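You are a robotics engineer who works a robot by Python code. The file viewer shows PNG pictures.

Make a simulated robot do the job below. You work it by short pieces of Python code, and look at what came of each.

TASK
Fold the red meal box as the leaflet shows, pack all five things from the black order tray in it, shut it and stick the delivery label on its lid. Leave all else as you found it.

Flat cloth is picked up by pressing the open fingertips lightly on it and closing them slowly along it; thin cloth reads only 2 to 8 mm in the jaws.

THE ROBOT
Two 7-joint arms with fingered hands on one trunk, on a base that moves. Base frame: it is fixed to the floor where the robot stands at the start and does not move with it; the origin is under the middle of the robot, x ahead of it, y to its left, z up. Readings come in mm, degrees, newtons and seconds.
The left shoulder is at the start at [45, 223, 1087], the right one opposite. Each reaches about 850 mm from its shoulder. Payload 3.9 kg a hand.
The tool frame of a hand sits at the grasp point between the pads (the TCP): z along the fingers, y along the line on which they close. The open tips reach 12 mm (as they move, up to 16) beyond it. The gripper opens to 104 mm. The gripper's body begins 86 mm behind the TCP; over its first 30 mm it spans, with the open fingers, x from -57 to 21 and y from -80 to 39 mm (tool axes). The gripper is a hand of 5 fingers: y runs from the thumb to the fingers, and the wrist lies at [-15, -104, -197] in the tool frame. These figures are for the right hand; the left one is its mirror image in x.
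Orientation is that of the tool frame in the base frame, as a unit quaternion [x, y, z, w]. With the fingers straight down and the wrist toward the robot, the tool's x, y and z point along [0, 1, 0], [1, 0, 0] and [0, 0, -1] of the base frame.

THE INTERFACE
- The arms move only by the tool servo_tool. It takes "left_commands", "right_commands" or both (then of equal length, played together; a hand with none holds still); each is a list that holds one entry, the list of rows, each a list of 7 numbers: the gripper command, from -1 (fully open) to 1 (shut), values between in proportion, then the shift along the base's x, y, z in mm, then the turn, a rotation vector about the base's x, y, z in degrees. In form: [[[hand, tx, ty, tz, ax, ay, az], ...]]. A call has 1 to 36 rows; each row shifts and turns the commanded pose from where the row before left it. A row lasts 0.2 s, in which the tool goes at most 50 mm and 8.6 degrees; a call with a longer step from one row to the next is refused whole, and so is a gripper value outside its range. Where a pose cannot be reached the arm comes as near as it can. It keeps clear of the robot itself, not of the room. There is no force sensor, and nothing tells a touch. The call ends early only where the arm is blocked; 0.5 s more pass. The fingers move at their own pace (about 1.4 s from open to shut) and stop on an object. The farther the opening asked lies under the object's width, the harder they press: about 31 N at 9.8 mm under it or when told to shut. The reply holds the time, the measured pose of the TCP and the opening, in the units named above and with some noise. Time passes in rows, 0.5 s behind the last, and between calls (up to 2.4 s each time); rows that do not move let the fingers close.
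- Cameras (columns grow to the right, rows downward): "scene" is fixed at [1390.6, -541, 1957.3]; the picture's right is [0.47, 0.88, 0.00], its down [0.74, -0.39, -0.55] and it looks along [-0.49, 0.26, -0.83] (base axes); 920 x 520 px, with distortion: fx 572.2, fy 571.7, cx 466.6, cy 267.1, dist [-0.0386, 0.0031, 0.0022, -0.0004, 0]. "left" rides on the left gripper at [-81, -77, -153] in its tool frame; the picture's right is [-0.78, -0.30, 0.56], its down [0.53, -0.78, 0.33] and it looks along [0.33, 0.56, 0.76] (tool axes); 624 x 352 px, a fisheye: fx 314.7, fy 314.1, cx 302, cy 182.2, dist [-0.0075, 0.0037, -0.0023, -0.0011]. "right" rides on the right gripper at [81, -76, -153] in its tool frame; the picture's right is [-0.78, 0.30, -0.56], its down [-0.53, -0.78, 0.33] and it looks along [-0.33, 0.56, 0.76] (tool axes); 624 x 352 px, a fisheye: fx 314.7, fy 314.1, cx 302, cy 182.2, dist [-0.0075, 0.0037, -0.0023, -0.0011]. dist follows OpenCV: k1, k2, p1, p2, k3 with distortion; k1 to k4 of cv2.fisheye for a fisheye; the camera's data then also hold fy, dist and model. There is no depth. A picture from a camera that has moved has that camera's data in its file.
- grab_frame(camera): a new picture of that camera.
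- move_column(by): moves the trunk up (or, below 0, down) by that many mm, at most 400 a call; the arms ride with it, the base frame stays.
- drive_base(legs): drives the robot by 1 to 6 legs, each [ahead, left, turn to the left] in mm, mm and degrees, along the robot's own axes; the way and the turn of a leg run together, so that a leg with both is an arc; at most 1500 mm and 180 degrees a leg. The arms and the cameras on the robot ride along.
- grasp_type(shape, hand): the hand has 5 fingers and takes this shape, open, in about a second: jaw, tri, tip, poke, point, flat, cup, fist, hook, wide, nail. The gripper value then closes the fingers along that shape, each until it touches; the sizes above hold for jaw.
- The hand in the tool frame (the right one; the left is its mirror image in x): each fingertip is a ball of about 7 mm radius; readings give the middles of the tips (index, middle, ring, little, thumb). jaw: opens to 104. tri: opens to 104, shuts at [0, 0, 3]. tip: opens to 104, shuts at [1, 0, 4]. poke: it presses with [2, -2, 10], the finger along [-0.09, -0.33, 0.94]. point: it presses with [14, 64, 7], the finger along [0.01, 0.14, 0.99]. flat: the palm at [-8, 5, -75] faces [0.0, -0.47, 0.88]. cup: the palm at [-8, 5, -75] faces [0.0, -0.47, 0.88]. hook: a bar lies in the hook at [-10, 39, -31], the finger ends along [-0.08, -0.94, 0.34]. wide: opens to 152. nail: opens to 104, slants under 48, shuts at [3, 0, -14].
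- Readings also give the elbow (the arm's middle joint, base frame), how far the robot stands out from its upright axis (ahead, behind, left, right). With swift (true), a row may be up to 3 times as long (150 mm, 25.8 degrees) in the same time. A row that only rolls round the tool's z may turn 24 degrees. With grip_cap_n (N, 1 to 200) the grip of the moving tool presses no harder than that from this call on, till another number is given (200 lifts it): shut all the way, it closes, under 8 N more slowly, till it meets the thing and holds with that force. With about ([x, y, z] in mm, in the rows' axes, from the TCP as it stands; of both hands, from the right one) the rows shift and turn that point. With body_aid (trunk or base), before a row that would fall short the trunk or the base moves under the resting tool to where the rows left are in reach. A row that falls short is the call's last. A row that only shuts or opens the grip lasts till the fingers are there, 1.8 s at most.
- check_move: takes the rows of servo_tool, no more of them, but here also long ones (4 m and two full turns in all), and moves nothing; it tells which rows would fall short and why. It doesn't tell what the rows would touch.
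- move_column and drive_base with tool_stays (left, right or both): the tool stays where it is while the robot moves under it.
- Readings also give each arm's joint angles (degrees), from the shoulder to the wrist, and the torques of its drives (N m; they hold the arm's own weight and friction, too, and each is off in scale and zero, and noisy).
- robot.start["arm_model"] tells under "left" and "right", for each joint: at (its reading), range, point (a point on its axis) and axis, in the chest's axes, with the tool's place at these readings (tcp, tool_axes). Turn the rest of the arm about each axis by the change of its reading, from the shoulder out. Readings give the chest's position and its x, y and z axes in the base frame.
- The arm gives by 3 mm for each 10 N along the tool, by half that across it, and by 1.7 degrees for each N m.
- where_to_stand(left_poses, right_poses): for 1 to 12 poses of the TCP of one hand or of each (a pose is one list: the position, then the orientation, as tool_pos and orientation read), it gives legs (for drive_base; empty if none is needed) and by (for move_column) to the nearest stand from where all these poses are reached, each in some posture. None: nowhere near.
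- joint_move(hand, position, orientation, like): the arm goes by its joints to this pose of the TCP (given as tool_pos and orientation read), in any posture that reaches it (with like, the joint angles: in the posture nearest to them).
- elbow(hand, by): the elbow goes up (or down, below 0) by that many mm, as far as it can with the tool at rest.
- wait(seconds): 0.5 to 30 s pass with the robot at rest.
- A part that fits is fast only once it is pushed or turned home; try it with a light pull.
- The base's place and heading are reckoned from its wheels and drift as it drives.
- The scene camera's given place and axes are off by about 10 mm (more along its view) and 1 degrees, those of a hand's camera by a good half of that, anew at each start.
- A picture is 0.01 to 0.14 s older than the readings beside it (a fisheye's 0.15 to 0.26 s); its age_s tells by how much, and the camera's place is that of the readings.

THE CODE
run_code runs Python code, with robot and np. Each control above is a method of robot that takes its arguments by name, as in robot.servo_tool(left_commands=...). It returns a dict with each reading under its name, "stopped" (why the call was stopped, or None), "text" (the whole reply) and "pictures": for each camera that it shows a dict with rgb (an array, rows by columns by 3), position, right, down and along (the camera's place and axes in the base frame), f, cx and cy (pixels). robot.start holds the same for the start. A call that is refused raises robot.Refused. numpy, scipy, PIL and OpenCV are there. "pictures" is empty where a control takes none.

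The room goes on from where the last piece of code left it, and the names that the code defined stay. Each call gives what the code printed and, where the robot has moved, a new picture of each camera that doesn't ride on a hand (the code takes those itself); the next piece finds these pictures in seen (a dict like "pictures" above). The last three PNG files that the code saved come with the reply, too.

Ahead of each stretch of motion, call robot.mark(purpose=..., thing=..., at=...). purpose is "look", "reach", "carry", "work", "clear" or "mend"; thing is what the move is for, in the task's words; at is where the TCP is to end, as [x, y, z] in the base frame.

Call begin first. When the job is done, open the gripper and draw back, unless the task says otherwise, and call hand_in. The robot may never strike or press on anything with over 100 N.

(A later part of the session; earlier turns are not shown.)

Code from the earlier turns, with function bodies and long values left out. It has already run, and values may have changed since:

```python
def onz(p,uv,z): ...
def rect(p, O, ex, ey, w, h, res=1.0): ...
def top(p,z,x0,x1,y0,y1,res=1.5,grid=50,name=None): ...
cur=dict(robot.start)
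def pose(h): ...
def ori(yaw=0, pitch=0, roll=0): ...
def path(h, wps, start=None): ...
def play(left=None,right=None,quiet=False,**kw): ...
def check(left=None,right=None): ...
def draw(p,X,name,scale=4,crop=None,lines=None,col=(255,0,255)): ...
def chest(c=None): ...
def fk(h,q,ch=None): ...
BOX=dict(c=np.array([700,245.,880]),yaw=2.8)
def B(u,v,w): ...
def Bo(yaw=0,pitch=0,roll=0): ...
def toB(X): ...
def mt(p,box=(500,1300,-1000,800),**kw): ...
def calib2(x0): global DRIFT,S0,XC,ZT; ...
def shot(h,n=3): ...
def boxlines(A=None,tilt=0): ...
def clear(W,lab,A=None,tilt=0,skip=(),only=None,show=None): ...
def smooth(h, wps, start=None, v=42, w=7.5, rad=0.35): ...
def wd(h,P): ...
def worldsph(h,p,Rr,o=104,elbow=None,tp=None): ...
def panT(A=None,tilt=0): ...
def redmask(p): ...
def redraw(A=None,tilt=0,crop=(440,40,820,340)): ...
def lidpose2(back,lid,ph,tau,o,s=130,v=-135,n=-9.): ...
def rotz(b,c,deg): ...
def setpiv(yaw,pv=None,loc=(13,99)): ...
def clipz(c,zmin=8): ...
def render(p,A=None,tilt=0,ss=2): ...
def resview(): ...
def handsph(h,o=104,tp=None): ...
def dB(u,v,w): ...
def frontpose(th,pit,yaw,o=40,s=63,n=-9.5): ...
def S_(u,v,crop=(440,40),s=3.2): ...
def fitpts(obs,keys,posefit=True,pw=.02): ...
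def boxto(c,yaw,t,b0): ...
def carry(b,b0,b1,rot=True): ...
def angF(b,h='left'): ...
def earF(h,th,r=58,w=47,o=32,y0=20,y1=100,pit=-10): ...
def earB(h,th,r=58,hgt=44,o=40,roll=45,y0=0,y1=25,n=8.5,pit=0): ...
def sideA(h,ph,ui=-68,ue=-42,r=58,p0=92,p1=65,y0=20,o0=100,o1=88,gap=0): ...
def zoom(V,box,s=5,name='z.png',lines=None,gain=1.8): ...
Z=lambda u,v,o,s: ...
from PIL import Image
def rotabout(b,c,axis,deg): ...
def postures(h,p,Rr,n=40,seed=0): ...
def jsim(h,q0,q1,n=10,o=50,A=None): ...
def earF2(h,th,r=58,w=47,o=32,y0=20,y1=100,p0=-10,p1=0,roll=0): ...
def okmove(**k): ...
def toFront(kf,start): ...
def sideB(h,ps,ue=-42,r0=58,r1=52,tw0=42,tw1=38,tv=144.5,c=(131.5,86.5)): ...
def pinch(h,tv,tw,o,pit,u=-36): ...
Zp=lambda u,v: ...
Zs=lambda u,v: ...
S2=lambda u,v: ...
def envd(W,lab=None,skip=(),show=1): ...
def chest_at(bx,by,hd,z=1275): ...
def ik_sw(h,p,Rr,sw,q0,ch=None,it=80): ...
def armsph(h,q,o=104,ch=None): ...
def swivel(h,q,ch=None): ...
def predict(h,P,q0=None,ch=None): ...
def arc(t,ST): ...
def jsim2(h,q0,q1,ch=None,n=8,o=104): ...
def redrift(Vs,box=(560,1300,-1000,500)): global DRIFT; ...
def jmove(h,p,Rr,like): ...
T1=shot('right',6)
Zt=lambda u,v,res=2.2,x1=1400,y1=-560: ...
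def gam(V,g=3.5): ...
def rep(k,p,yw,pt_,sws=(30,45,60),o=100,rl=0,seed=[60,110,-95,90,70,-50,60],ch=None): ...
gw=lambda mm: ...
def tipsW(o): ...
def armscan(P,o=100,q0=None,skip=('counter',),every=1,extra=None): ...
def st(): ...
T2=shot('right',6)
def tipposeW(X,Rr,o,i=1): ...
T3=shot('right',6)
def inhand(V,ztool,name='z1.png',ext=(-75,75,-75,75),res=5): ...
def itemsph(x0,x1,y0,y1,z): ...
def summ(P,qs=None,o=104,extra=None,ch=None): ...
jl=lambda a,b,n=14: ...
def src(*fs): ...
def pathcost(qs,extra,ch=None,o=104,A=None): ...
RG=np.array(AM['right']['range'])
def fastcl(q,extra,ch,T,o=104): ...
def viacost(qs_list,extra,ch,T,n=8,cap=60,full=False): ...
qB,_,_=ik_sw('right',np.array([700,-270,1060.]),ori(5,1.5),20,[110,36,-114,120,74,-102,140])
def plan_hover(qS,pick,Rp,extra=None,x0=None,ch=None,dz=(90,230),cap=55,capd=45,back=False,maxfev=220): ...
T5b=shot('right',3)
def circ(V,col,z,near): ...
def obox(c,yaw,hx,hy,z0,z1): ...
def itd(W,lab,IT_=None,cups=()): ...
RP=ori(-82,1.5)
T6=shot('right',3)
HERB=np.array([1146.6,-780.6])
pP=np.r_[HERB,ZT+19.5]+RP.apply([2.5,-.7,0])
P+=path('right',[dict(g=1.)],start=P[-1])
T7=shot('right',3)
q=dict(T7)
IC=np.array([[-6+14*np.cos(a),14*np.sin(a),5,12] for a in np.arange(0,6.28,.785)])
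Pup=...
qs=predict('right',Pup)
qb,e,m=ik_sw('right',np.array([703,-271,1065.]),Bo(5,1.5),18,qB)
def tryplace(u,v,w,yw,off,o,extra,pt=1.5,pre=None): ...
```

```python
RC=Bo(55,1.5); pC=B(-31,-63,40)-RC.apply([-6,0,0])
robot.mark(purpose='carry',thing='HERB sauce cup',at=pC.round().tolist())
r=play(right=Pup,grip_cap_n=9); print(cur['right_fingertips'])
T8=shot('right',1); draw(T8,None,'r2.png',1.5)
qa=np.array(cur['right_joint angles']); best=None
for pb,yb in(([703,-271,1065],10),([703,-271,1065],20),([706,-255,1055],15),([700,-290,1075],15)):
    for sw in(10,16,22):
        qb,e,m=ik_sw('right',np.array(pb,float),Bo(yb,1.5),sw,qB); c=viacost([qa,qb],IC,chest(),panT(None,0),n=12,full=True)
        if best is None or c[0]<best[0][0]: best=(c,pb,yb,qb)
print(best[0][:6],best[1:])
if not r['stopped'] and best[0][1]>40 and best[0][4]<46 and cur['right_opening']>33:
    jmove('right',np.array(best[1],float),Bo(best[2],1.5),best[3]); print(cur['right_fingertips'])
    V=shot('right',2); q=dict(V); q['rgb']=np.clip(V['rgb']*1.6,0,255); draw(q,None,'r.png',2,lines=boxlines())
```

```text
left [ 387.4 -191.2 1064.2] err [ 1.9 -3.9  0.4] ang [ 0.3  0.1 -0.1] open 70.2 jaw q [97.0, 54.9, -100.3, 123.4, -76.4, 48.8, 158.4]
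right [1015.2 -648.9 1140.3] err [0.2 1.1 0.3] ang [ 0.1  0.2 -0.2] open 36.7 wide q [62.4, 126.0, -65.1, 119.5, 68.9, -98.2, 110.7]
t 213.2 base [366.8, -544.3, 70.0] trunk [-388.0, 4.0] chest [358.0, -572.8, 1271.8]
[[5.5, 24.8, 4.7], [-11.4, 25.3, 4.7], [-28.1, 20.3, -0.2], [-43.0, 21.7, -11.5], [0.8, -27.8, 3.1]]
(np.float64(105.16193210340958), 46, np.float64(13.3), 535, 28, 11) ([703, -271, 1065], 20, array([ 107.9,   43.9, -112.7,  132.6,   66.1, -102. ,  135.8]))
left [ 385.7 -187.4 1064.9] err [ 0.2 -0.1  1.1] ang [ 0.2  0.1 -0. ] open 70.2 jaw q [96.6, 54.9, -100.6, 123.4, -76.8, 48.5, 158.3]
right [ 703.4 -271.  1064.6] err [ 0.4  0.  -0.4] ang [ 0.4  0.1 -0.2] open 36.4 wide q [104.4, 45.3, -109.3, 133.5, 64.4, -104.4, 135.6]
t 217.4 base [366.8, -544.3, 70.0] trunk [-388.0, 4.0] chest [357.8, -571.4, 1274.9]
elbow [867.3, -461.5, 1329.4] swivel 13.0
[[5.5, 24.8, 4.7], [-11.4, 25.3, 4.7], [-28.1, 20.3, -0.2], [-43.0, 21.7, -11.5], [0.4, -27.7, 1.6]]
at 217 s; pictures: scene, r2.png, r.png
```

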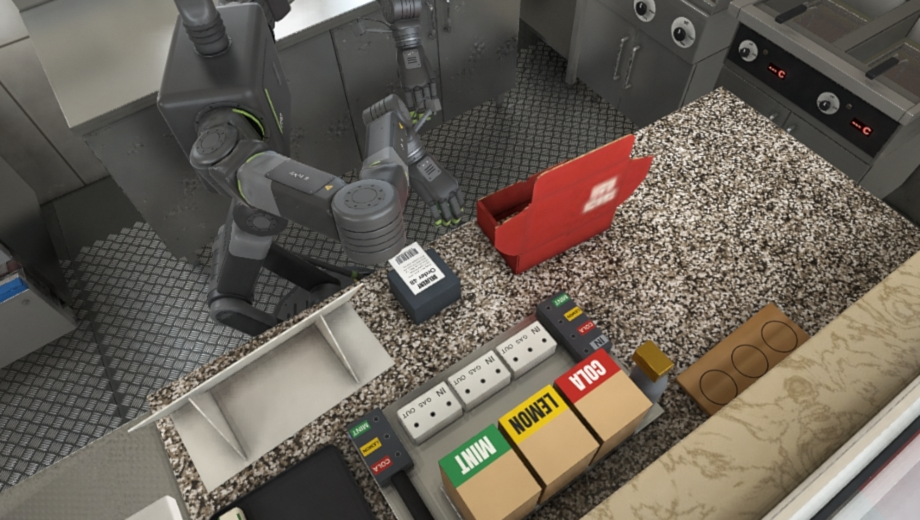

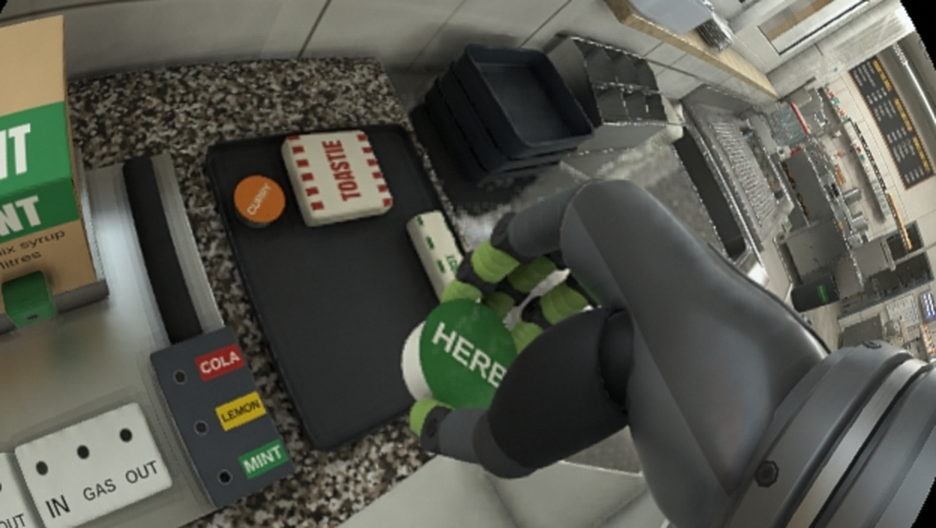

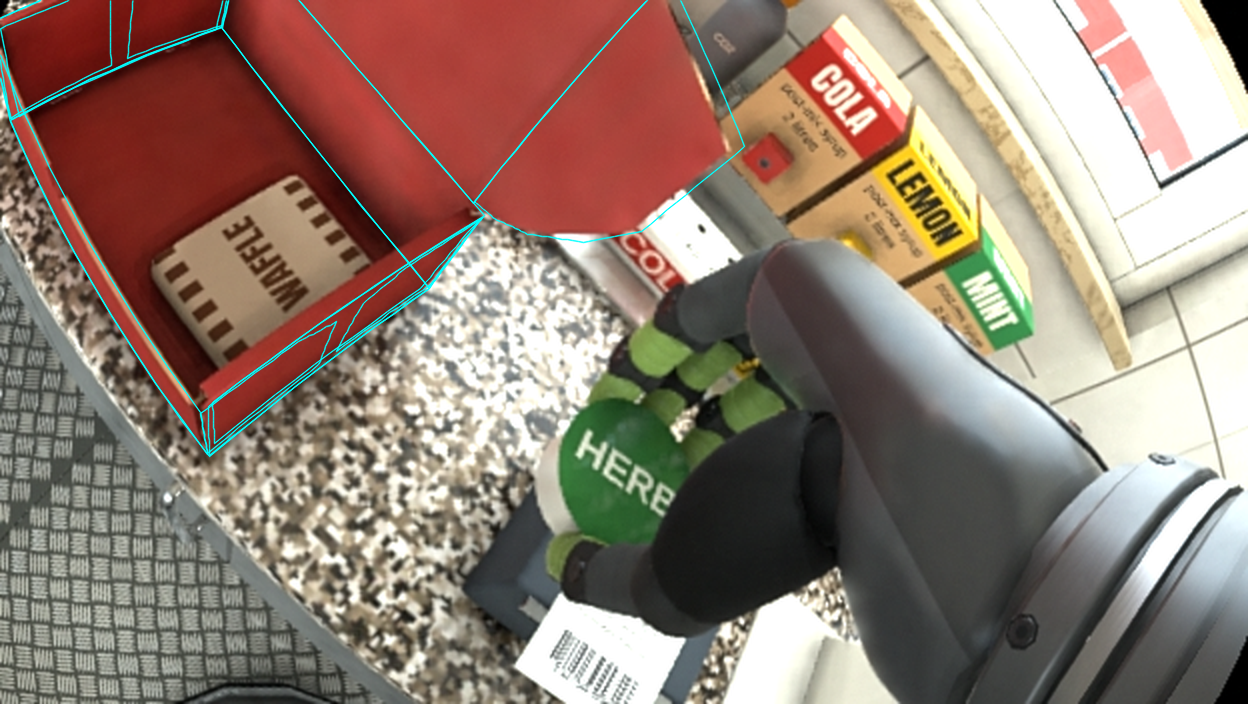

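```python
V2=shot('right',4); print(np.abs(V2['rgb']-V['rgb']).mean(), V2['position'],V['position'])
m=mt(V2,(560,1300,-1000,500),step=20); print(len(m),np.median([t[3] for t in m],0))
zoom(V2,(0,0,280,250),4.2,'z.png',lines=boxlines(),gain=2.0)
zoom(V2,(0,0,280,250),4.2,'z1.png',gain=2.0)
```

```text
2.5297821210907148 [ 599.7 -223.4 1216.7] [ 599.7 -223.4 1216.7]
102 [ 0.9 -4.6  0. ]
at 217 s; pictures: z.png, z1.png
```

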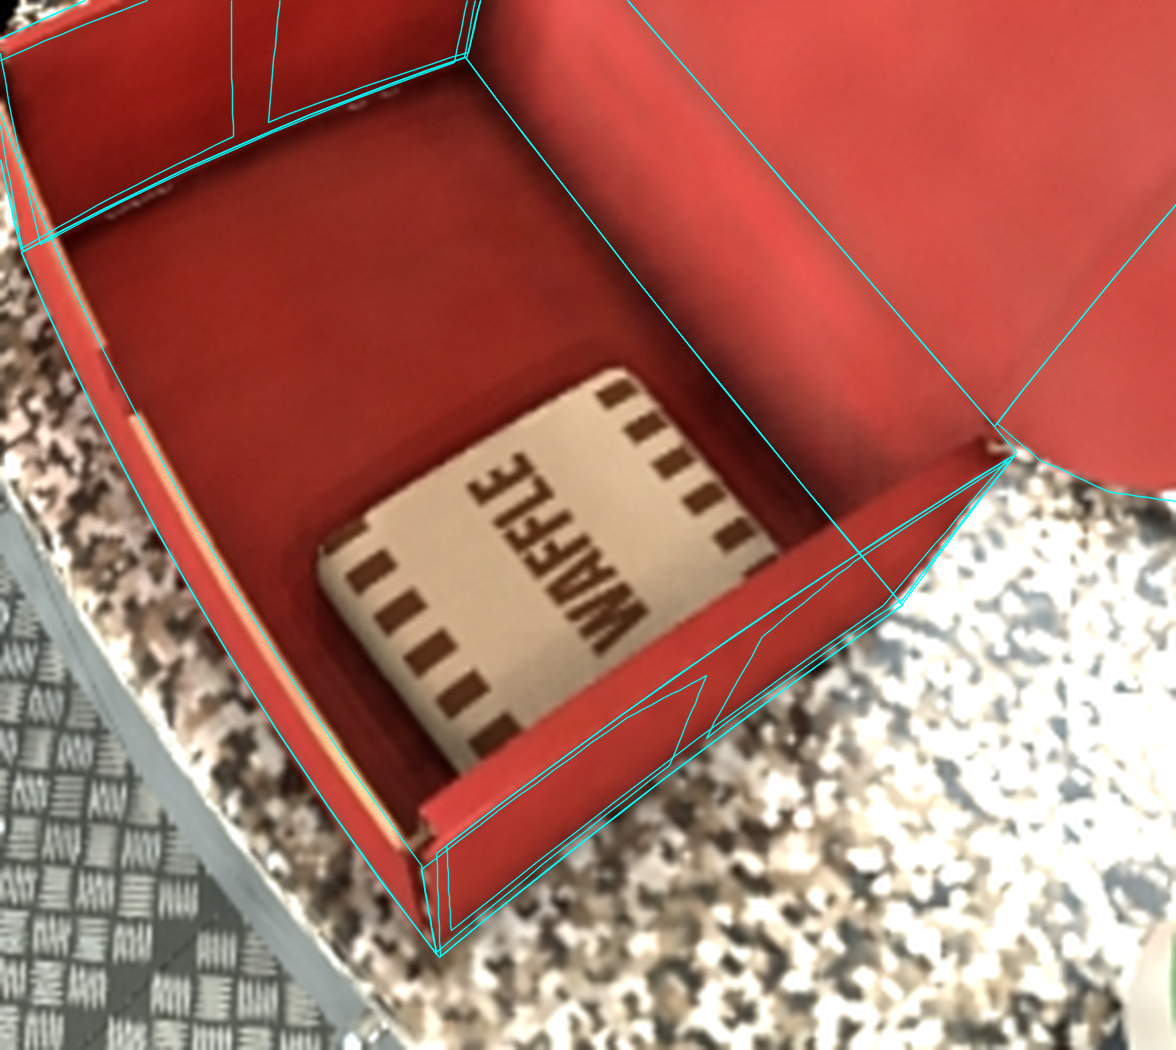

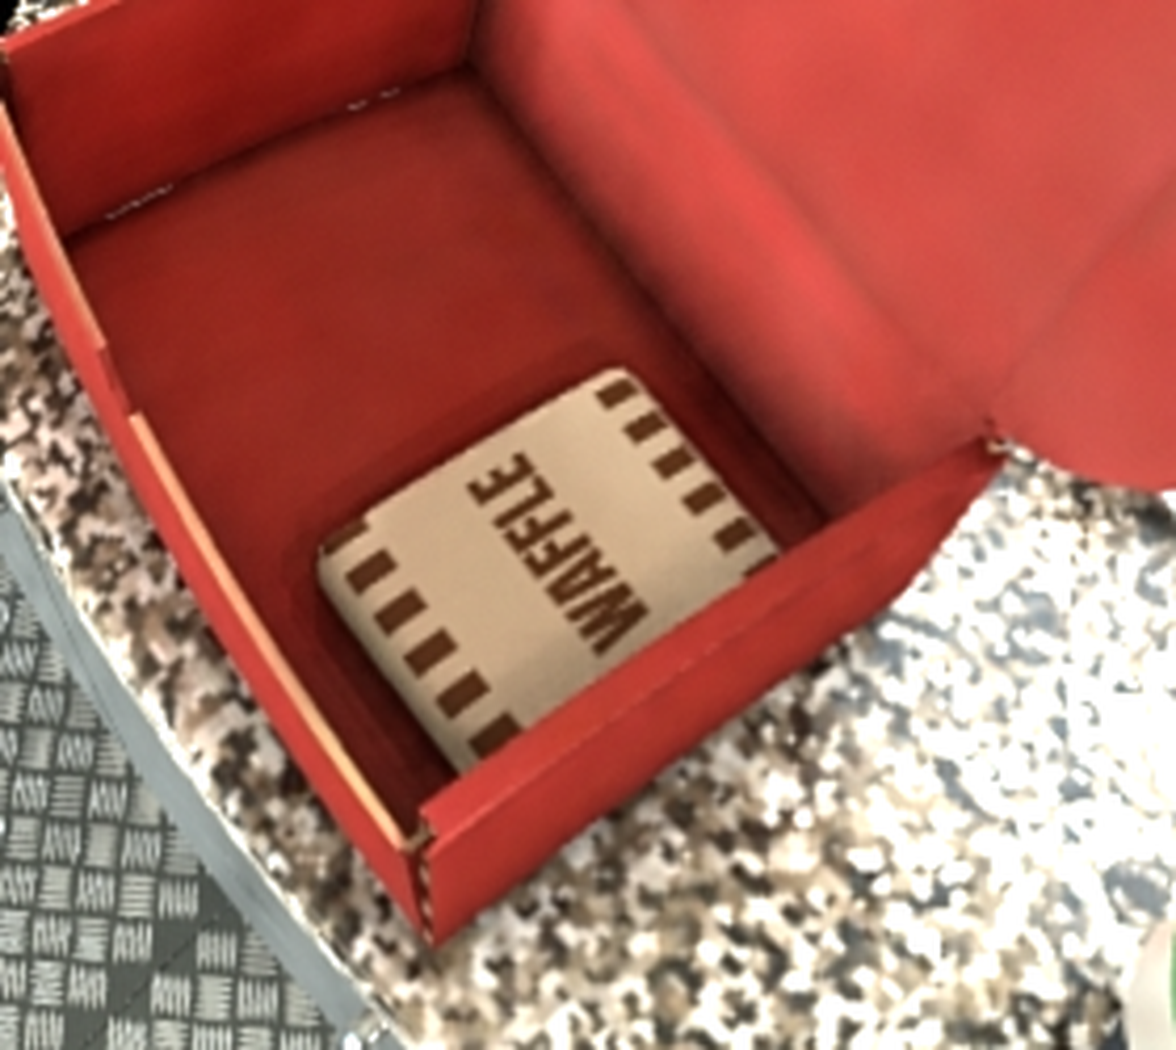

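```python
BOX['c']=B(0,3,0); DRIFT=np.array([-4.5,10.7,1.1])
for uv in((628,362),(312,548),(462,775),(778,552)): print(toB(onz(V2,Z(uv[0],uv[1],(0,0),4.2),ZT+22)).round())
RC=Bo(55,1.5); pC=B(-30,-63,40)-RC.apply([-6,0,0])
P=smooth('right',[dict(p=pC+dB(0,-35,120),R=Bo(50,1.5)),dict(p=pC+[0,0,85],R=RC,r=20),dict(p=pC+[0,0,25])],v=38)
P+=path('right',[dict(p=pC+[0,0,8]),dict(p=pC)],start=P[-1])
qs=armscan(P,45,extra=IC); ok=okmove(right=P); print(ok)
if ok[0]:
    robot.mark(purpose='carry',thing='HERB sauce cup',at=pC.round().tolist())
    play(right=P,grip_cap_n=9); print(cur['right_fingertips'])
    V=shot('right',2); q=dict(V); q['rgb']=np.clip(V['rgb']*1.6,0,255); draw(q,None,'r.png',2,lines=boxlines())
```

```text
[[ 54. -31.  21.]]
[[-55. -33.  21.]]
[[ -57. -108.   21.]]
[[  53. -106.   21.]]
0 [701, -234, 1059] [104, 43, -110, 127, 60, -98, 126] sw 14.0 d 315 (104, 'disp', 'item') (60.4, 'f2', 'dustR')
1 [699, -197, 1053] [103, 41, -110, 122, 57, -92, 117] sw 15.0 d 342 (120, 'disp', 'item') (55.8, 'f3', 'dustR')
2 [698, -161, 1047] [102, 39, -111, 115, 55, -85, 109] sw 15.0 d 371 (125, 'leaflet', 'upper') (58.7, 'f3', 'dustR')
3 [696, -124, 1039] [100, 37, -111, 109, 54, -77, 100] sw 16.0 d 401 (124, 'leaflet', 'upper') (55.9, 'item', 'sideR')
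4 [695, -95, 1017] [97, 34, -112, 102, 52, -71, 95] sw 16.0 d 429 (118, 'leaflet', 'upper') (50.1, 'item', 'sideR')
5 [695, -83, 983] [94, 32, -113, 97, 49, -66, 95] sw 17.0 d 446 (109, 'leaflet', 'upper') (32.5, 'tip4', 'front')
6 [695, -83, 945] [90, 31, -114, 95, 45, -64, 97] sw 18.0 d 456 (96, 'leaflet', 'elbow') (20.7, 'thumb', 'front')
7 [695, -83, 928] [88, 31, -115, 94, 43, -63, 98] sw 18.0 d 461 (91, 'leaflet', 'elbow') (14.6, 'thumb', 'front')
8 [695, -83, 920] [87, 30, -115, 93, 42, -62, 99] sw 18.0 d 464 (89, 'leaflet', 'elbow') (11.0, 'thumb', 'front')
(True, 'every row is in reach')
left [ 385.3 -187.6 1064.9] err [-0.2 -0.3  1.1] ang [ 0.1  0.1 -0. ] open 70.2 jaw q [96.9, 55.0, -100.5, 123.6, -76.7, 48.6, 158.5]
right [693.5 -82.4 917.9] err [-1.4  0.5 -2.3] ang [-0.1  0.1  0. ] open 36.4 wide q [87.1, 30.6, -115.2, 93.9, 42.1, -62.9, 99.3]
t 219.6 base [366.8, -544.3, 70.0] trunk [-388.0, 4.0] chest [356.6, -569.3, 1273.4]
[[5.5, 24.8, 4.7], [-11.4, 25.3, 4.7], [-28.1, 20.3, -0.2], [-43.0, 21.7, -11.5], [1.4, -27.5, 3.3]]
at 220 s; pictures: scene, r.png
```

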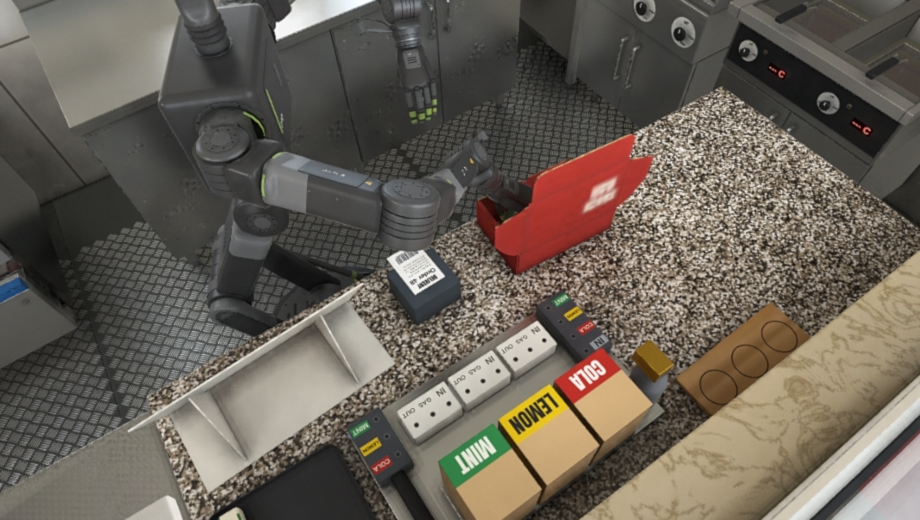

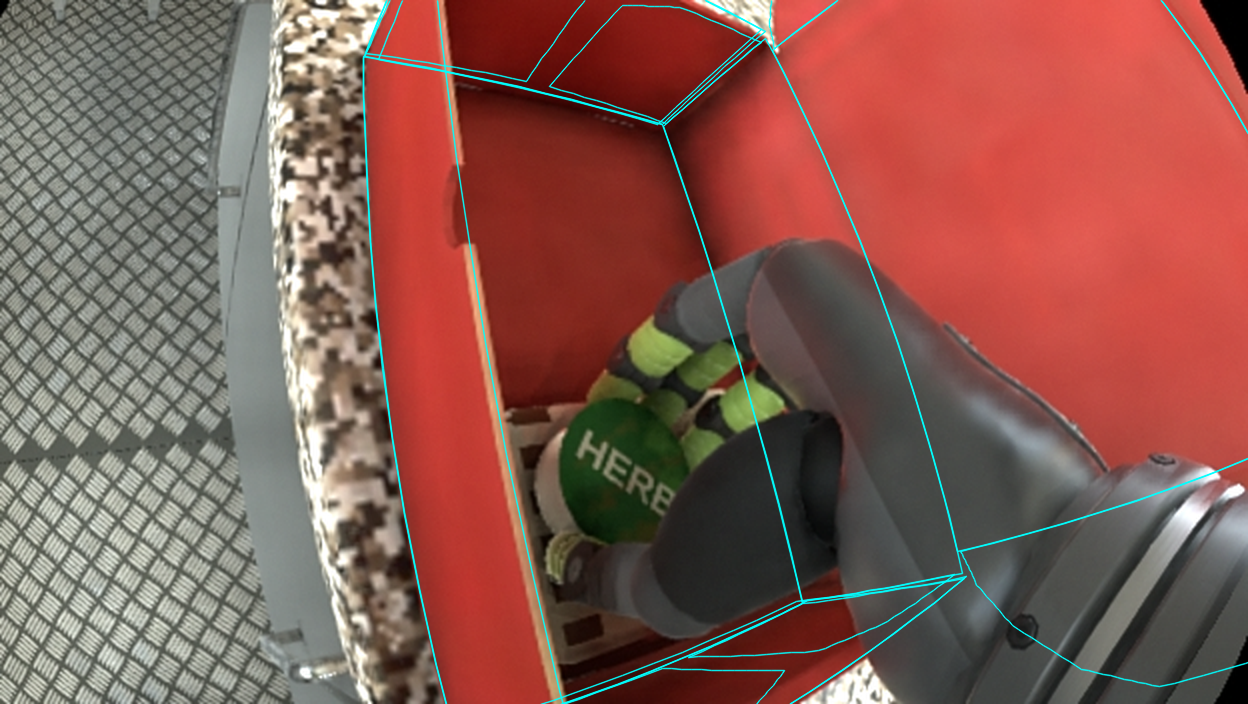

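```python
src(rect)
def sweep(Va,Vb,x0,x1,y0,y1,zs):
    out=[]
    for z in zs:
        a=rect(Va,[x1,y1,z],[0,-1,0],[-1,0,0],y1-y0,x1-x0,3).astype(np.float32); b=rect(Vb,[x1,y1,z],[0,-1,0],[-1,0,0],y1-y0,x1-x0,3).astype(np.float32)
        a=a[...,1];b=b[...,1]; a=(a-a.mean())/a.std(); b=(b-b.mean())/b.std(); out.append(float((a*b).mean()))
    i=int(np.argmax(out)); return round(zs[i]-ZT,1),round(out[i],2)
zs=ZT+np.arange(15,45,.5)
for a,b,n in((T6,T7,'67'),(T5b,T7,'57'),(T5b,T6,'56'),(T2,T3,'23'),(T1,T3,'13'),(T3,T7,'37'),(T2,T7,'27')):
    print(n,sweep(a,b,1192,1272,-808,-726,zs),sweep(a,b,1305,1350,-850,-790,ZT+np.arange(-10,10,.5)))
TOAST=np.array([1233.5,-768.5]); RT=ori(2,3); pT=np.r_[TOAST,ZT+24]+RT.apply([8,0,0])
Prel=path('right',[dict(g=gw(56),n=1)])
Pup=path('right',[dict(p=pC+[0,0,20])],start=Prel[-1])
Pup+=smooth('right',[dict(p=pC+[0,0,105],r=30),dict(p=np.array([703,-271,1065.]),R=Bo(15,1.5),g=gw(112))],start=Pup[-1])
qs=predict('right',Pup); qS=qs[-1]; print(qS.round(),pathcost(qs[2:],None)[:2])
o=plan_hover(qS,pT,RT); print(o[0].round(),o[1].as_euler('zyx',degrees=True).round(),o[2].round(),o[3:])
```

```text
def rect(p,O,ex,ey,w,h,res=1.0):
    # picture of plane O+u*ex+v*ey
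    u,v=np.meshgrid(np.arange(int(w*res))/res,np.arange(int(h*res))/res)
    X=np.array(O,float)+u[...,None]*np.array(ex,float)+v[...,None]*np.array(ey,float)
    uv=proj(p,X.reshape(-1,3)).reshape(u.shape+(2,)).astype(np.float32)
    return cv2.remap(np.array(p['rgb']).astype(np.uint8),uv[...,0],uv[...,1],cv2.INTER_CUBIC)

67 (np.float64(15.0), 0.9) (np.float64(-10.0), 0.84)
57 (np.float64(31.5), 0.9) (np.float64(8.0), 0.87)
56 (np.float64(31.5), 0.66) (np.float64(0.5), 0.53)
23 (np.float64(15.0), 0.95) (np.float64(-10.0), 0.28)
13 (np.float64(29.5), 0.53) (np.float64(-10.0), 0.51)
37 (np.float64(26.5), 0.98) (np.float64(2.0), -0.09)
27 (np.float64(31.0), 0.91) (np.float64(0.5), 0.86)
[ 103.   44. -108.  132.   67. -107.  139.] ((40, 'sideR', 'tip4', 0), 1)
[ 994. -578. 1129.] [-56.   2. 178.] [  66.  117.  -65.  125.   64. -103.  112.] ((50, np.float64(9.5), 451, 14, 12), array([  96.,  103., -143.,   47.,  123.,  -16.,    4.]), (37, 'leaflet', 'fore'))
at 220 s; pictures: none, as the robot has not moved
```

```python
for pt_ in(0,3,8):
    rep('toast',pT,2,pt_,sws=(10,20,30,45,60),seed=[70,105,-125,55,90,-30,40])
for pH_,yH in(((994,-578,1129),-34),((1011,-640,1127),-40),((1011,-651,1135),-45)):
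  for sw in(9,16):
    qH,e,m=ik_sw('right',np.array(pH_,float),ori(yH,2),sw,[67,123,-69,119,67,-103,114])
    c=viacost([qS,qH],None,chest(),panT(None,0),n=12,full=True)
    P=smooth('right',[dict(p=pT+[-25,10,120],R=ori(-6,3)),dict(p=pT+[0,0,45],R=RT),dict(p=pT)],start=[np.array(pH_,float),ori(yH,2),0]); qd=predict('right',P,qH)
    print(pH_,sw,qH.round(),c[1:6]); print('     ',[q.round().astype(int).tolist() for q in qd[-5::2]],pathcost(qd,None)[0])
```

```text
toast 2 0 0 d 602
     (10, [126, 111, -139, 43, 88, -34, 7], 8, (-3, 'leaflet'))
     (20, [119, 109, -142, 43, 98, -30, 7], 5, (10, 'leaflet'))
     (30, [112, 106, -145, 43, 109, -26, 5], 2, (23, 'leaflet'))
     (45, [100, 102, -147, 43, 129, -21, -2], 0, (39, 'leaflet'))
     (60, [81, 97, -143, 43, 155, -18, -15], 4, (54, 'leaflet'))
toast 2 3 0 d 594
     (10, [123, 114, -136, 47, 84, -30, 12], 11, (-9, 'leaflet'))
     (20, [116, 111, -139, 47, 92, -26, 12], 8, (5, 'leaflet'))
     (30, [109, 108, -142, 47, 103, -22, 11], 5, (18, 'leaflet'))
     (45, [95, 103, -143, 47, 123, -16, 3], 4, (37, 'leaflet'))
     (60, [76, 99, -138, 47, 155, -12, -16], 9, (53, 'leaflet'))
toast 2 8 0 d 583
     (10, [120, 117, -135, 53, 74, -25, 21], 12, (-21, 'leaflet'))
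     (20, [113, 114, -137, 53, 81, -20, 23], 10, (-5, 'leaflet'))
     (30, [106, 110, -140, 53, 88, -16, 25], 7, (10, 'leaflet'))
     (45, [92, 106, -140, 53, 105, -9, 21], 7, (31, 'leaflet'))
     (60, [74, 101, -136, 53, 164, -4, -25], 0, (49, 'leaflet'))
(994, -578, 1129) 9 [  63.  117.  -63.  125.   66. -101.  112.] (48, np.float64(10.8), 452, 18, 14)
      [[67, 121, -93, 84, 68, -43, 62], [75, 113, -108, 63, 89, -28, 32], [101, 105, -143, 47, 114, -19, 7]] (30, 'leaflet', 'fore', 9)
(994, -578, 1129) 16 [ 52. 120. -57. 125.  69. -95. 114.] (36, np.float64(14.3), 458, 35, 19)
      [[59, 121, -91, 84, 71, -39, 64], [68, 112, -106, 63, 94, -25, 32], [97, 104, -143, 47, 121, -17, 4]] (35, 'leaflet', 'fore', 9)
(1011, -640, 1127) 9 [ 69. 125. -71. 122.  64. -98. 108.] (49, np.float64(10.2), 517, 20, 17)
      [[74, 122, -94, 84, 65, -47, 61], [82, 114, -110, 63, 85, -31, 32], [105, 106, -142, 47, 108, -20, 9]] (24, 'leaflet', 'fore', 8)
(1011, -640, 1127) 16 [ 60. 127. -67. 122.  67. -92. 110.] (38, np.float64(13.5), 521, 37, 20)
      [[66, 122, -92, 84, 68, -43, 63], [74, 113, -108, 63, 90, -27, 32], [100, 105, -143, 47, 115, -18, 7]] (31, 'leaflet', 'fore', 8)
(1011, -651, 1135) 9 [  68.  125.  -69.  120.   66. -101.  110.] (49, np.float64(10.2), 529, 19, 14)
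      [[74, 122, -94, 84, 65, -48, 61], [82, 114, -110, 63, 85, -31, 32], [105, 106, -142, 47, 108, -20, 9]] (24, 'leaflet', 'fore', 8)
(1011, -651, 1135) 16 [ 59. 127. -66. 120.  69. -95. 112.] (40, np.float64(13.4), 533, 36, 20)
      [[66, 122, -92, 84, 68, -44, 64], [74, 113, -108, 63, 90, -27, 32], [100, 105, -143, 47, 115, -18, 7]] (31, 'leaflet', 'fore', 8)
at 220 s; pictures: none, as the robot has not moved
```

```python
robot.mark(purpose='clear',thing='HERB sauce cup',at=Pup[-1][0].round().tolist())
r=play(right=Prel); print(cur['right_fingertips'])
if cur['right_opening']>52:
    r=play(right=Pup)
    V=shot('right',2); q=dict(V); q['rgb']=np.clip(V['rgb']*1.6,0,255); draw(q,None,'r.png',2,lines=boxlines())
    qa=np.array(cur['right_joint angles']); pH=np.array([994,-578,1135.]); RH=ori(-34,2)
    qH,e,m=ik_sw('right',pH,RH,10,[67,123,-69,119,67,-103,114])
    c=viacost([qa,qH],None,chest(),panT(None,0),n=14,full=True); print(qH.round(),c[:6])
    if not r['stopped'] and c[1]>38:
        robot.mark(purpose='reach',thing='toastie',at=pT.round().tolist())
        jmove('right',pH,RH,qH)
        P=smooth('right',[dict(p=pT+[-25,10,120],R=ori(-6,3)),dict(p=pT+[0,0,45],R=RT,g=gw(120)),dict(p=pT)]); armscan(P,112); print(check(right=P)[:600])
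```

```text
left [ 385.3 -187.4 1064.9] err [-0.2 -0.1  1.1] ang [ 0.1  0.1 -0. ] open 70.2 jaw q [96.9, 55.0, -100.5, 123.6, -76.7, 48.7, 158.5]
right [693.8 -82.6 917.8] err [-1.1  0.3 -2.4] ang [-0.1  0.1  0. ] open 56.4 wide q [87.1, 30.7, -115.2, 93.9, 42.0, -62.9, 99.2]
t 221.1 base [366.8, -544.3, 70.0] trunk [-388.0, 4.0] chest [356.6, -569.3, 1273.4]
[[6.0, 34.7, 3.4], [-11.6, 35.4, 4.3], [-27.7, 35.1, 0.0], [-42.9, 37.2, -12.1], [1.3, -36.3, 3.9]]
left [ 385.7 -187.1 1064.7] err [0.2 0.2 0.9] ang [ 0.2  0.1 -0. ] open 70.2 jaw q [96.8, 54.9, -100.5, 123.4, -76.6, 48.6, 158.3]
right [ 702.  -272.  1064.7] err [-1.  -1.  -0.3] ang [-0.  -0.1 -0.4] open 109.8 wide q [106.7, 42.6, -111.3, 131.9, 68.7, -105.1, 141.0]
t 223.6 base [366.8, -544.3, 70.0] trunk [-388.0, 4.0] chest [356.9, -569.8, 1273.6]
[  60.  118.  -60.  125.   67. -100.  112.] (np.float64(86.55011644497944), 47, np.float64(12.8), 455, 21, 15)
left [ 386.8 -189.9 1063.5] err [ 1.3 -2.6 -0.3] ang [ 0.3  0.1 -0.2] open 70.2 jaw q [96.7, 55.0, -100.1, 123.4, -76.6, 48.9, 158.4]
right [ 994.7 -577.5 1134.7] err [ 0.7  0.5 -0.3] ang [-0.1  0.2  0. ] open 110.6 wide q [58.8, 118.3, -59.0, 124.7, 67.7, -100.1, 112.0]
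t 227.4 base [366.8, -544.3, 70.0] trunk [-388.0, 4.0] chest [358.5, -573.5, 1271.6]
elbow [819.3, -818.8, 1354.1] swivel 11.0
0 [1024, -602, 1119] [59, 122, -65, 121, 64, -90, 105] sw 14.0 d 346 (103, 'leaflet', 'thumb') (341.2, 'cam', 'dustR')
1 [1054, -626, 1104] [60, 124, -72, 116, 62, -79, 98] sw 17.0 d 367 (124, 'leaflet', 'thumb') (364.6, 'cam', 'dustR')
2 [1084, -651, 1088] [61, 125, -77, 110, 60, -70, 91] sw 20.0 d 393 (124, 'leaflet', 'fore') (390.6, 'cam', 'dustR')
3 [1114, -675, 1072] [62, 125, -82, 103, 61, -60, 83] sw 22.0 d 423 (113, 'manif', 'tip4') (419.1, 'cam', 'dustR')
4 [1144, -699, 1056] [63, 124, -87, 95, 63, -51, 74] sw 24.0 d 456 (110, 'manif', 'tip4') (448.6, 'upper', 'dustR')
5 [1174, -723, 1041] [64, 122, -91, 85, 68, -43, 63] sw 26.0 d 491 (106, 'leaflet', 'fore') (448.6, 'upper', 'dustR')
6 [1203, -745, 1020] [66, 118, -97, 74, 78, -35, 49] sw 29.0 d 527 (97, 'leaflet', 'fore') (448.6, 'upper', 'dustR')
7 [1221, -756, 984] [72, 113, -106, 64, 89, -27, 34] sw 33.0 d 555 (77, 'leaflet', 'fore') (448.6, 'upper', 'dustR')
8 [1232, -760, 945] [82, 108, -121, 55, 103, -22, 18] sw 36.0 d 578 (55, 'leaflet', 'fore') (448.6, 'upper', 'dustR')
9 [1233, -761, 903] [95, 104, -140, 49, 115, -17, 10] sw 42.0 d 590 (34, 'leaflet', 'fore') (448.6, 'upper', 'dustR')
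every row is in reach
right fingertips at the last pose, as now bent (base frame): [[1294.0, -752.0, 904.0], [1297.0, -769.0, 904.0], [1297.0, -786.0, 907.0], [1295.0, -801.0, 928.0], [1169.0, -763.0, 901.0]]
at 227 s; pictures: scene, r.png
```

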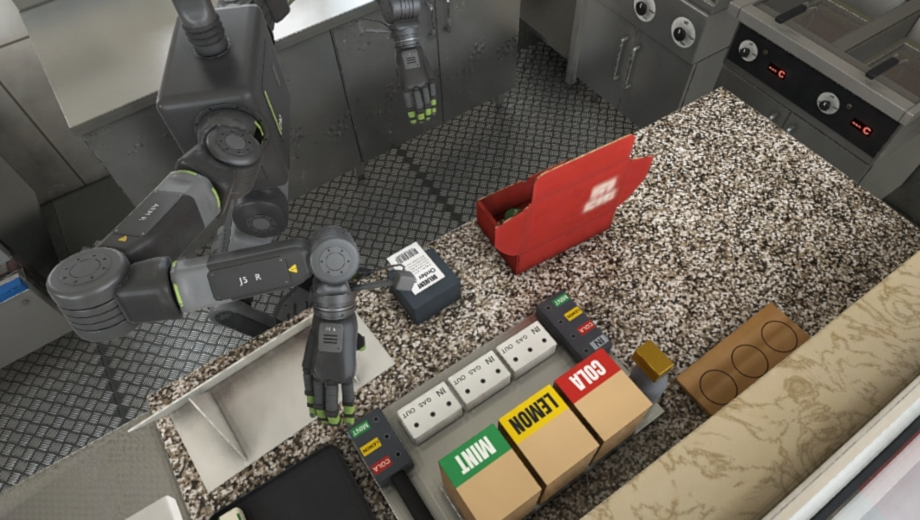

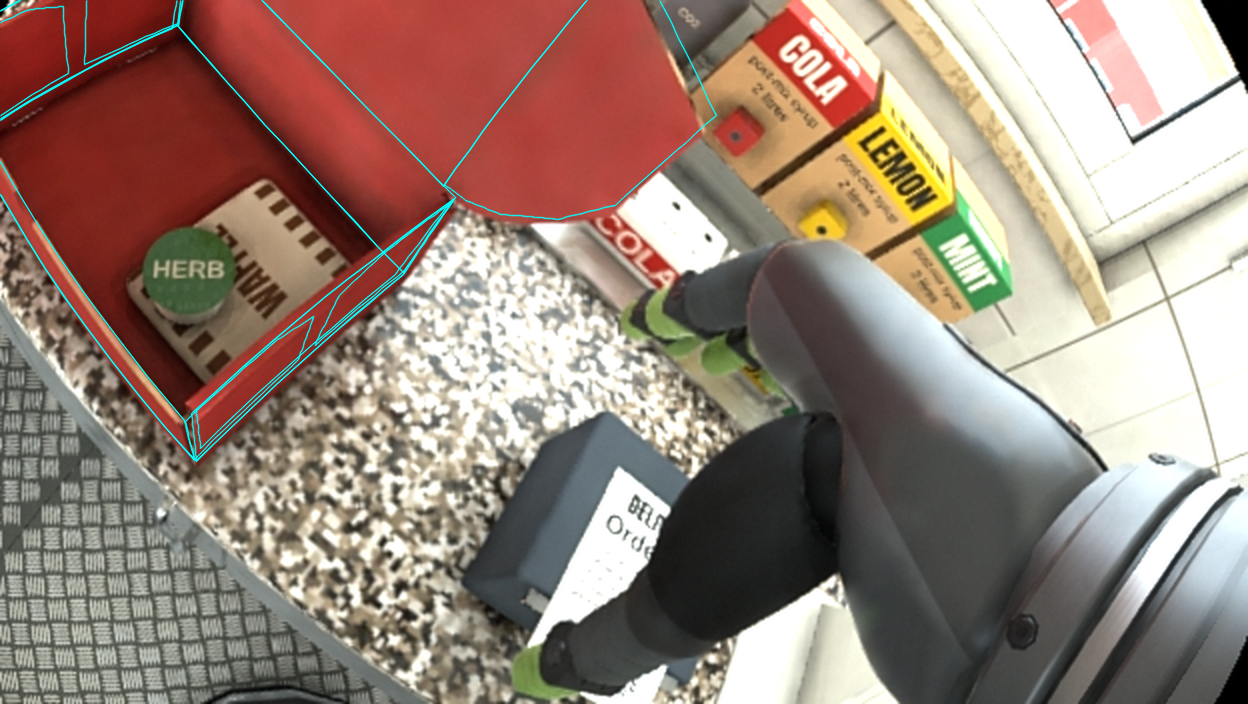

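```python
P=smooth('right',[dict(p=pT+[-25,10,120],R=ori(-6,3)),dict(p=pT+[-3,0,52],R=RT,g=gw(122))])
P+=path('right',[dict(p=pT+[-3,0,40])],start=P[-1])
play(right=P)
qa=np.array(cur['right_joint angles']); W,lab=armsph('right',qa,110); print(envd(W,lab,skip=['counter','crate'],show=3),cur['right_elbow'],swivel('right',qa),cur['right_fingertips'])
T9=shot('right',3); T9=shot('right',3); draw(T9,None,'r.png',2)
q=dict(T9); q['rgb']=np.clip(T9['rgb']*1.7,0,255); top(q,ZT+29,1130,1330,-890,-630,res=4.2,grid=20,name='z.png');
for a,n in((T6,'6'),(T7,'7'),(T5b,'5'),(T2,'2')): print(n,sweep(a,T9,1215,1272,-790,-726,zs))
```

```text
left [ 386.3 -190.7 1063.8] err [ 0.8 -3.4  0. ] ang [0.3 0.1 0.1] open 70.2 jaw q [96.5, 55.2, -100.2, 123.4, -76.5, 48.8, 158.1]
right [1231.6 -761.7  945.5] err [ 1.4 -1.2  2.5] ang [ 0.   0.2 -0.1] open 118.3 wide q [83.3, 108.9, -121.0, 55.0, 103.5, -22.4, 16.5]
t 229.8 base [366.8, -544.3, 70.0] trunk [-388.0, 4.0] chest [358.7, -572.9, 1272.3]
[(53, 'leaflet', 'fore'), (117, 'wall', 'f0'), (141, 'syrup', 'cam')] [846.0, -801.5, 1275.4] 35.0 [[6.5, 66.8, -0.3], [-12.0, 67.9, -2.0], [-27.4, 69.2, -4.7], [-43.1, 65.1, -25.2], [-0.2, -68.4, -4.2]]
6 (np.float64(36.5), 0.93)
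7 (np.float64(35.5), 0.77)
5 (np.float64(18.0), 0.89)
2 (np.float64(42.0), 0.73)
at 230 s; pictures: scene, r.png, z.png
```

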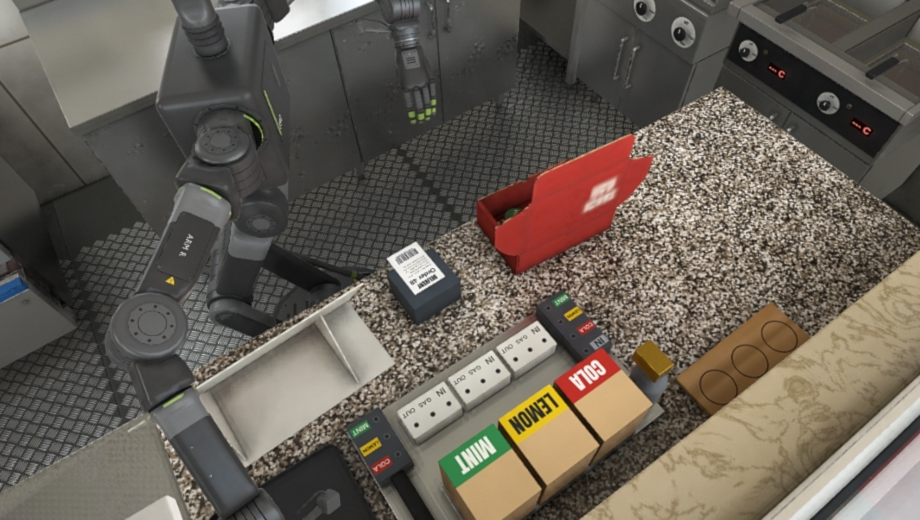

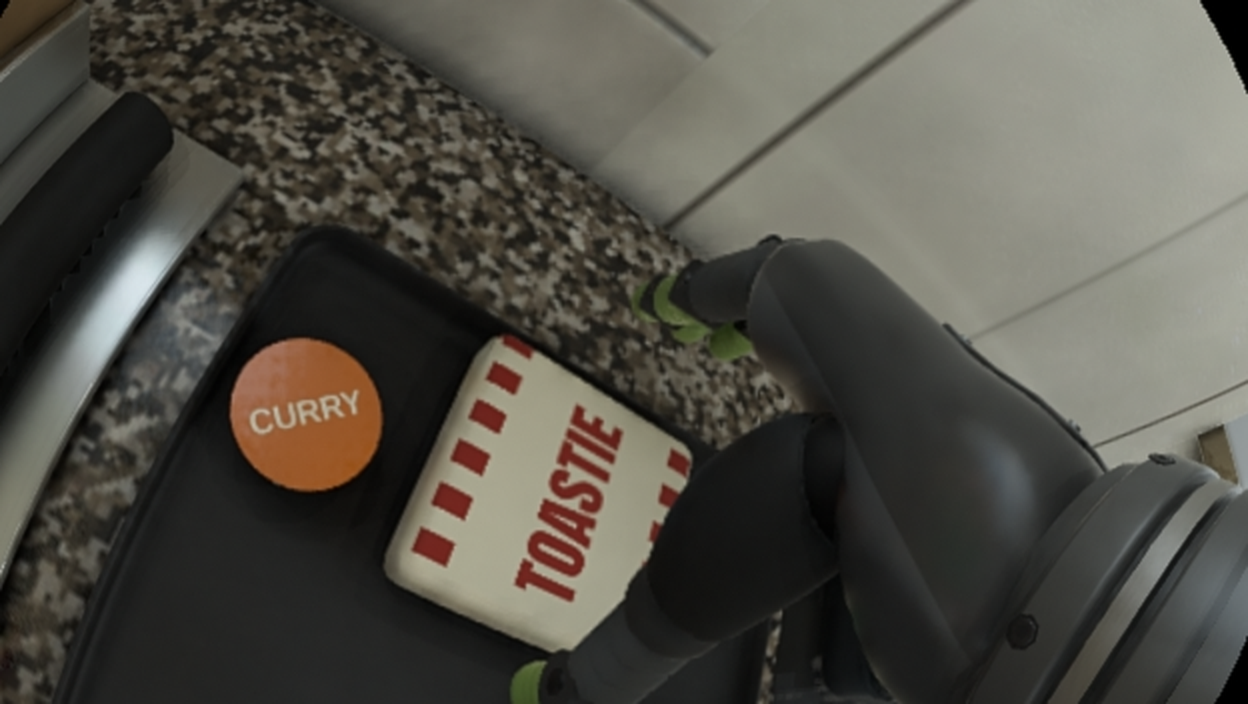

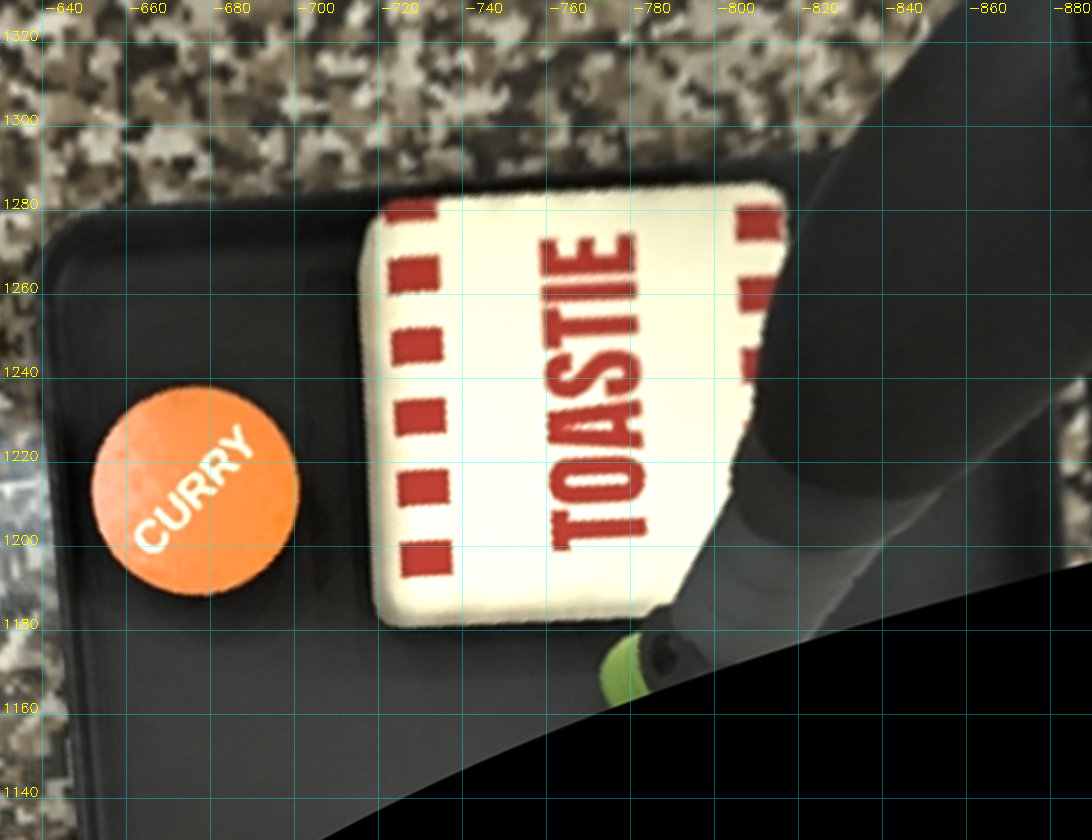

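```python
pT2=pT+[-3,0,-.5]
P=path('right',[dict(p=pT2+[0,0,20]),dict(p=pT2+[0,0,7]),dict(p=pT2)])
P+=path('right',[dict(g=1.)],start=P[-1])
play(right=P,grip_cap_n=16); print(cur['right_fingertips'])
p,Rr=pose('right'); print((Rr.apply(cur['right_fingertips'])+p-[0,0,ZT]).round(1))
qa=np.array(cur['right_joint angles']); W,lab=armsph('right',qa,110); print(envd(W,lab,skip=['counter','crate'],show=2))
T10=shot('right',3); q=dict(T10); q['rgb']=np.clip(T10['rgb']*1.5,0,255); draw(q,None,'r.png',2)
```

```text
left [ 386.8 -189.4 1065.4] err [ 1.3 -2.1  1.6] ang [ 0.4  0.  -0.2] open 70.2 jaw q [96.6, 55.1, -100.2, 123.4, -76.6, 48.8, 158.2]
right [1229.8 -760.3  905.4] err [-0.4  0.2  2.9] ang [-0.1  0.4 -0.2] open 97.4 wide q [94.5, 105.5, -137.8, 50.0, 111.6, -17.8, 11.4]
t 232.9 base [366.8, -544.3, 70.0] trunk [-388.0, 4.0] chest [358.7, -572.9, 1272.3]
[[6.2, 51.9, 4.4], [-11.1, 52.8, 3.7], [-26.5, 53.0, -0.2], [-41.4, 47.5, -13.4], [0.6, -61.6, 1.1]]
[[1281.6 -752.5   24.4]
 [1283.  -769.8   25.1]
 [1283.5 -785.1   29.1]
 [1277.9 -800.2   42. ]
 [1168.3 -761.6   22.6]]
[(34, 'leaflet', 'fore'), (110, 'manif', 'cam')]
at 233 s; pictures: scene, r.png
```

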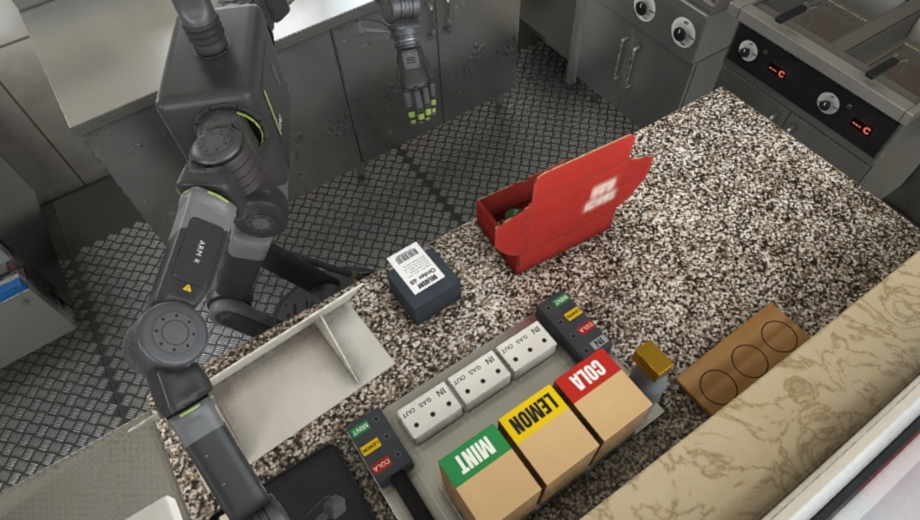

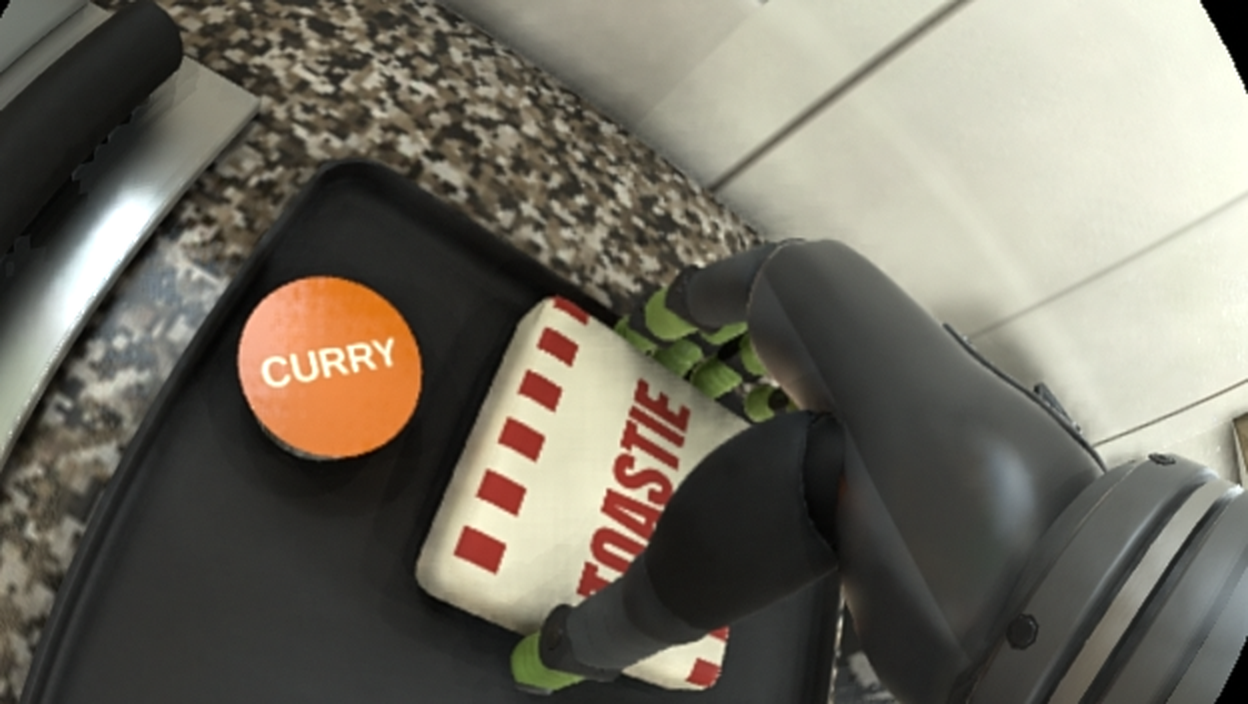

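```python
RTB=Bo(92,3); pTB=B(-6,48,25)-RTB.apply([-8,-4.5,0])
robot.mark(purpose='carry',thing='toastie',at=pTB.round().tolist())
P=path('right',[dict(p=pT2+[-1,0,8]),dict(p=pT2+[-3,0,24]),dict(p=pT2+[-6,0,42])])
play(right=P,grip_cap_n=16); print(cur['right_fingertips'])
T11=shot('right',2); T11=shot('right',2)
a=np.concatenate([T10['rgb'][120:352,190:420],T11['rgb'][120:352,190:420]],1); Image.fromarray(np.clip(a*1.4,0,255).astype(np.uint8)).resize((460*3,232*3),Image.LANCZOS).save('z.png')
inhand(T11,-8,'z1.png')
```

```text
left [ 386.8 -189.6 1065.4] err [ 1.3 -2.3  1.6] ang [ 0.3  0.1 -0.2] open 70.2 jaw q [96.6, 55.1, -100.2, 123.4, -76.6, 48.8, 158.2]
right [1224.  -761.5  945.8] err [-0.2 -1.   1.3] ang [ 0.   0.  -0.1] open 97.4 wide q [79.3, 110.1, -118.7, 58.3, 101.2, -21.0, 20.4]
t 234.0 base [366.8, -544.3, 70.0] trunk [-388.0, 4.0] chest [359.0, -573.2, 1272.3]
[[6.2, 51.9, 4.4], [-11.1, 52.8, 3.7], [-26.5, 53.0, -0.2], [-41.4, 47.5, -13.4], [-0.7, -59.6, 1.3]]
at 234 s; pictures: scene, z.png, z1.png
```

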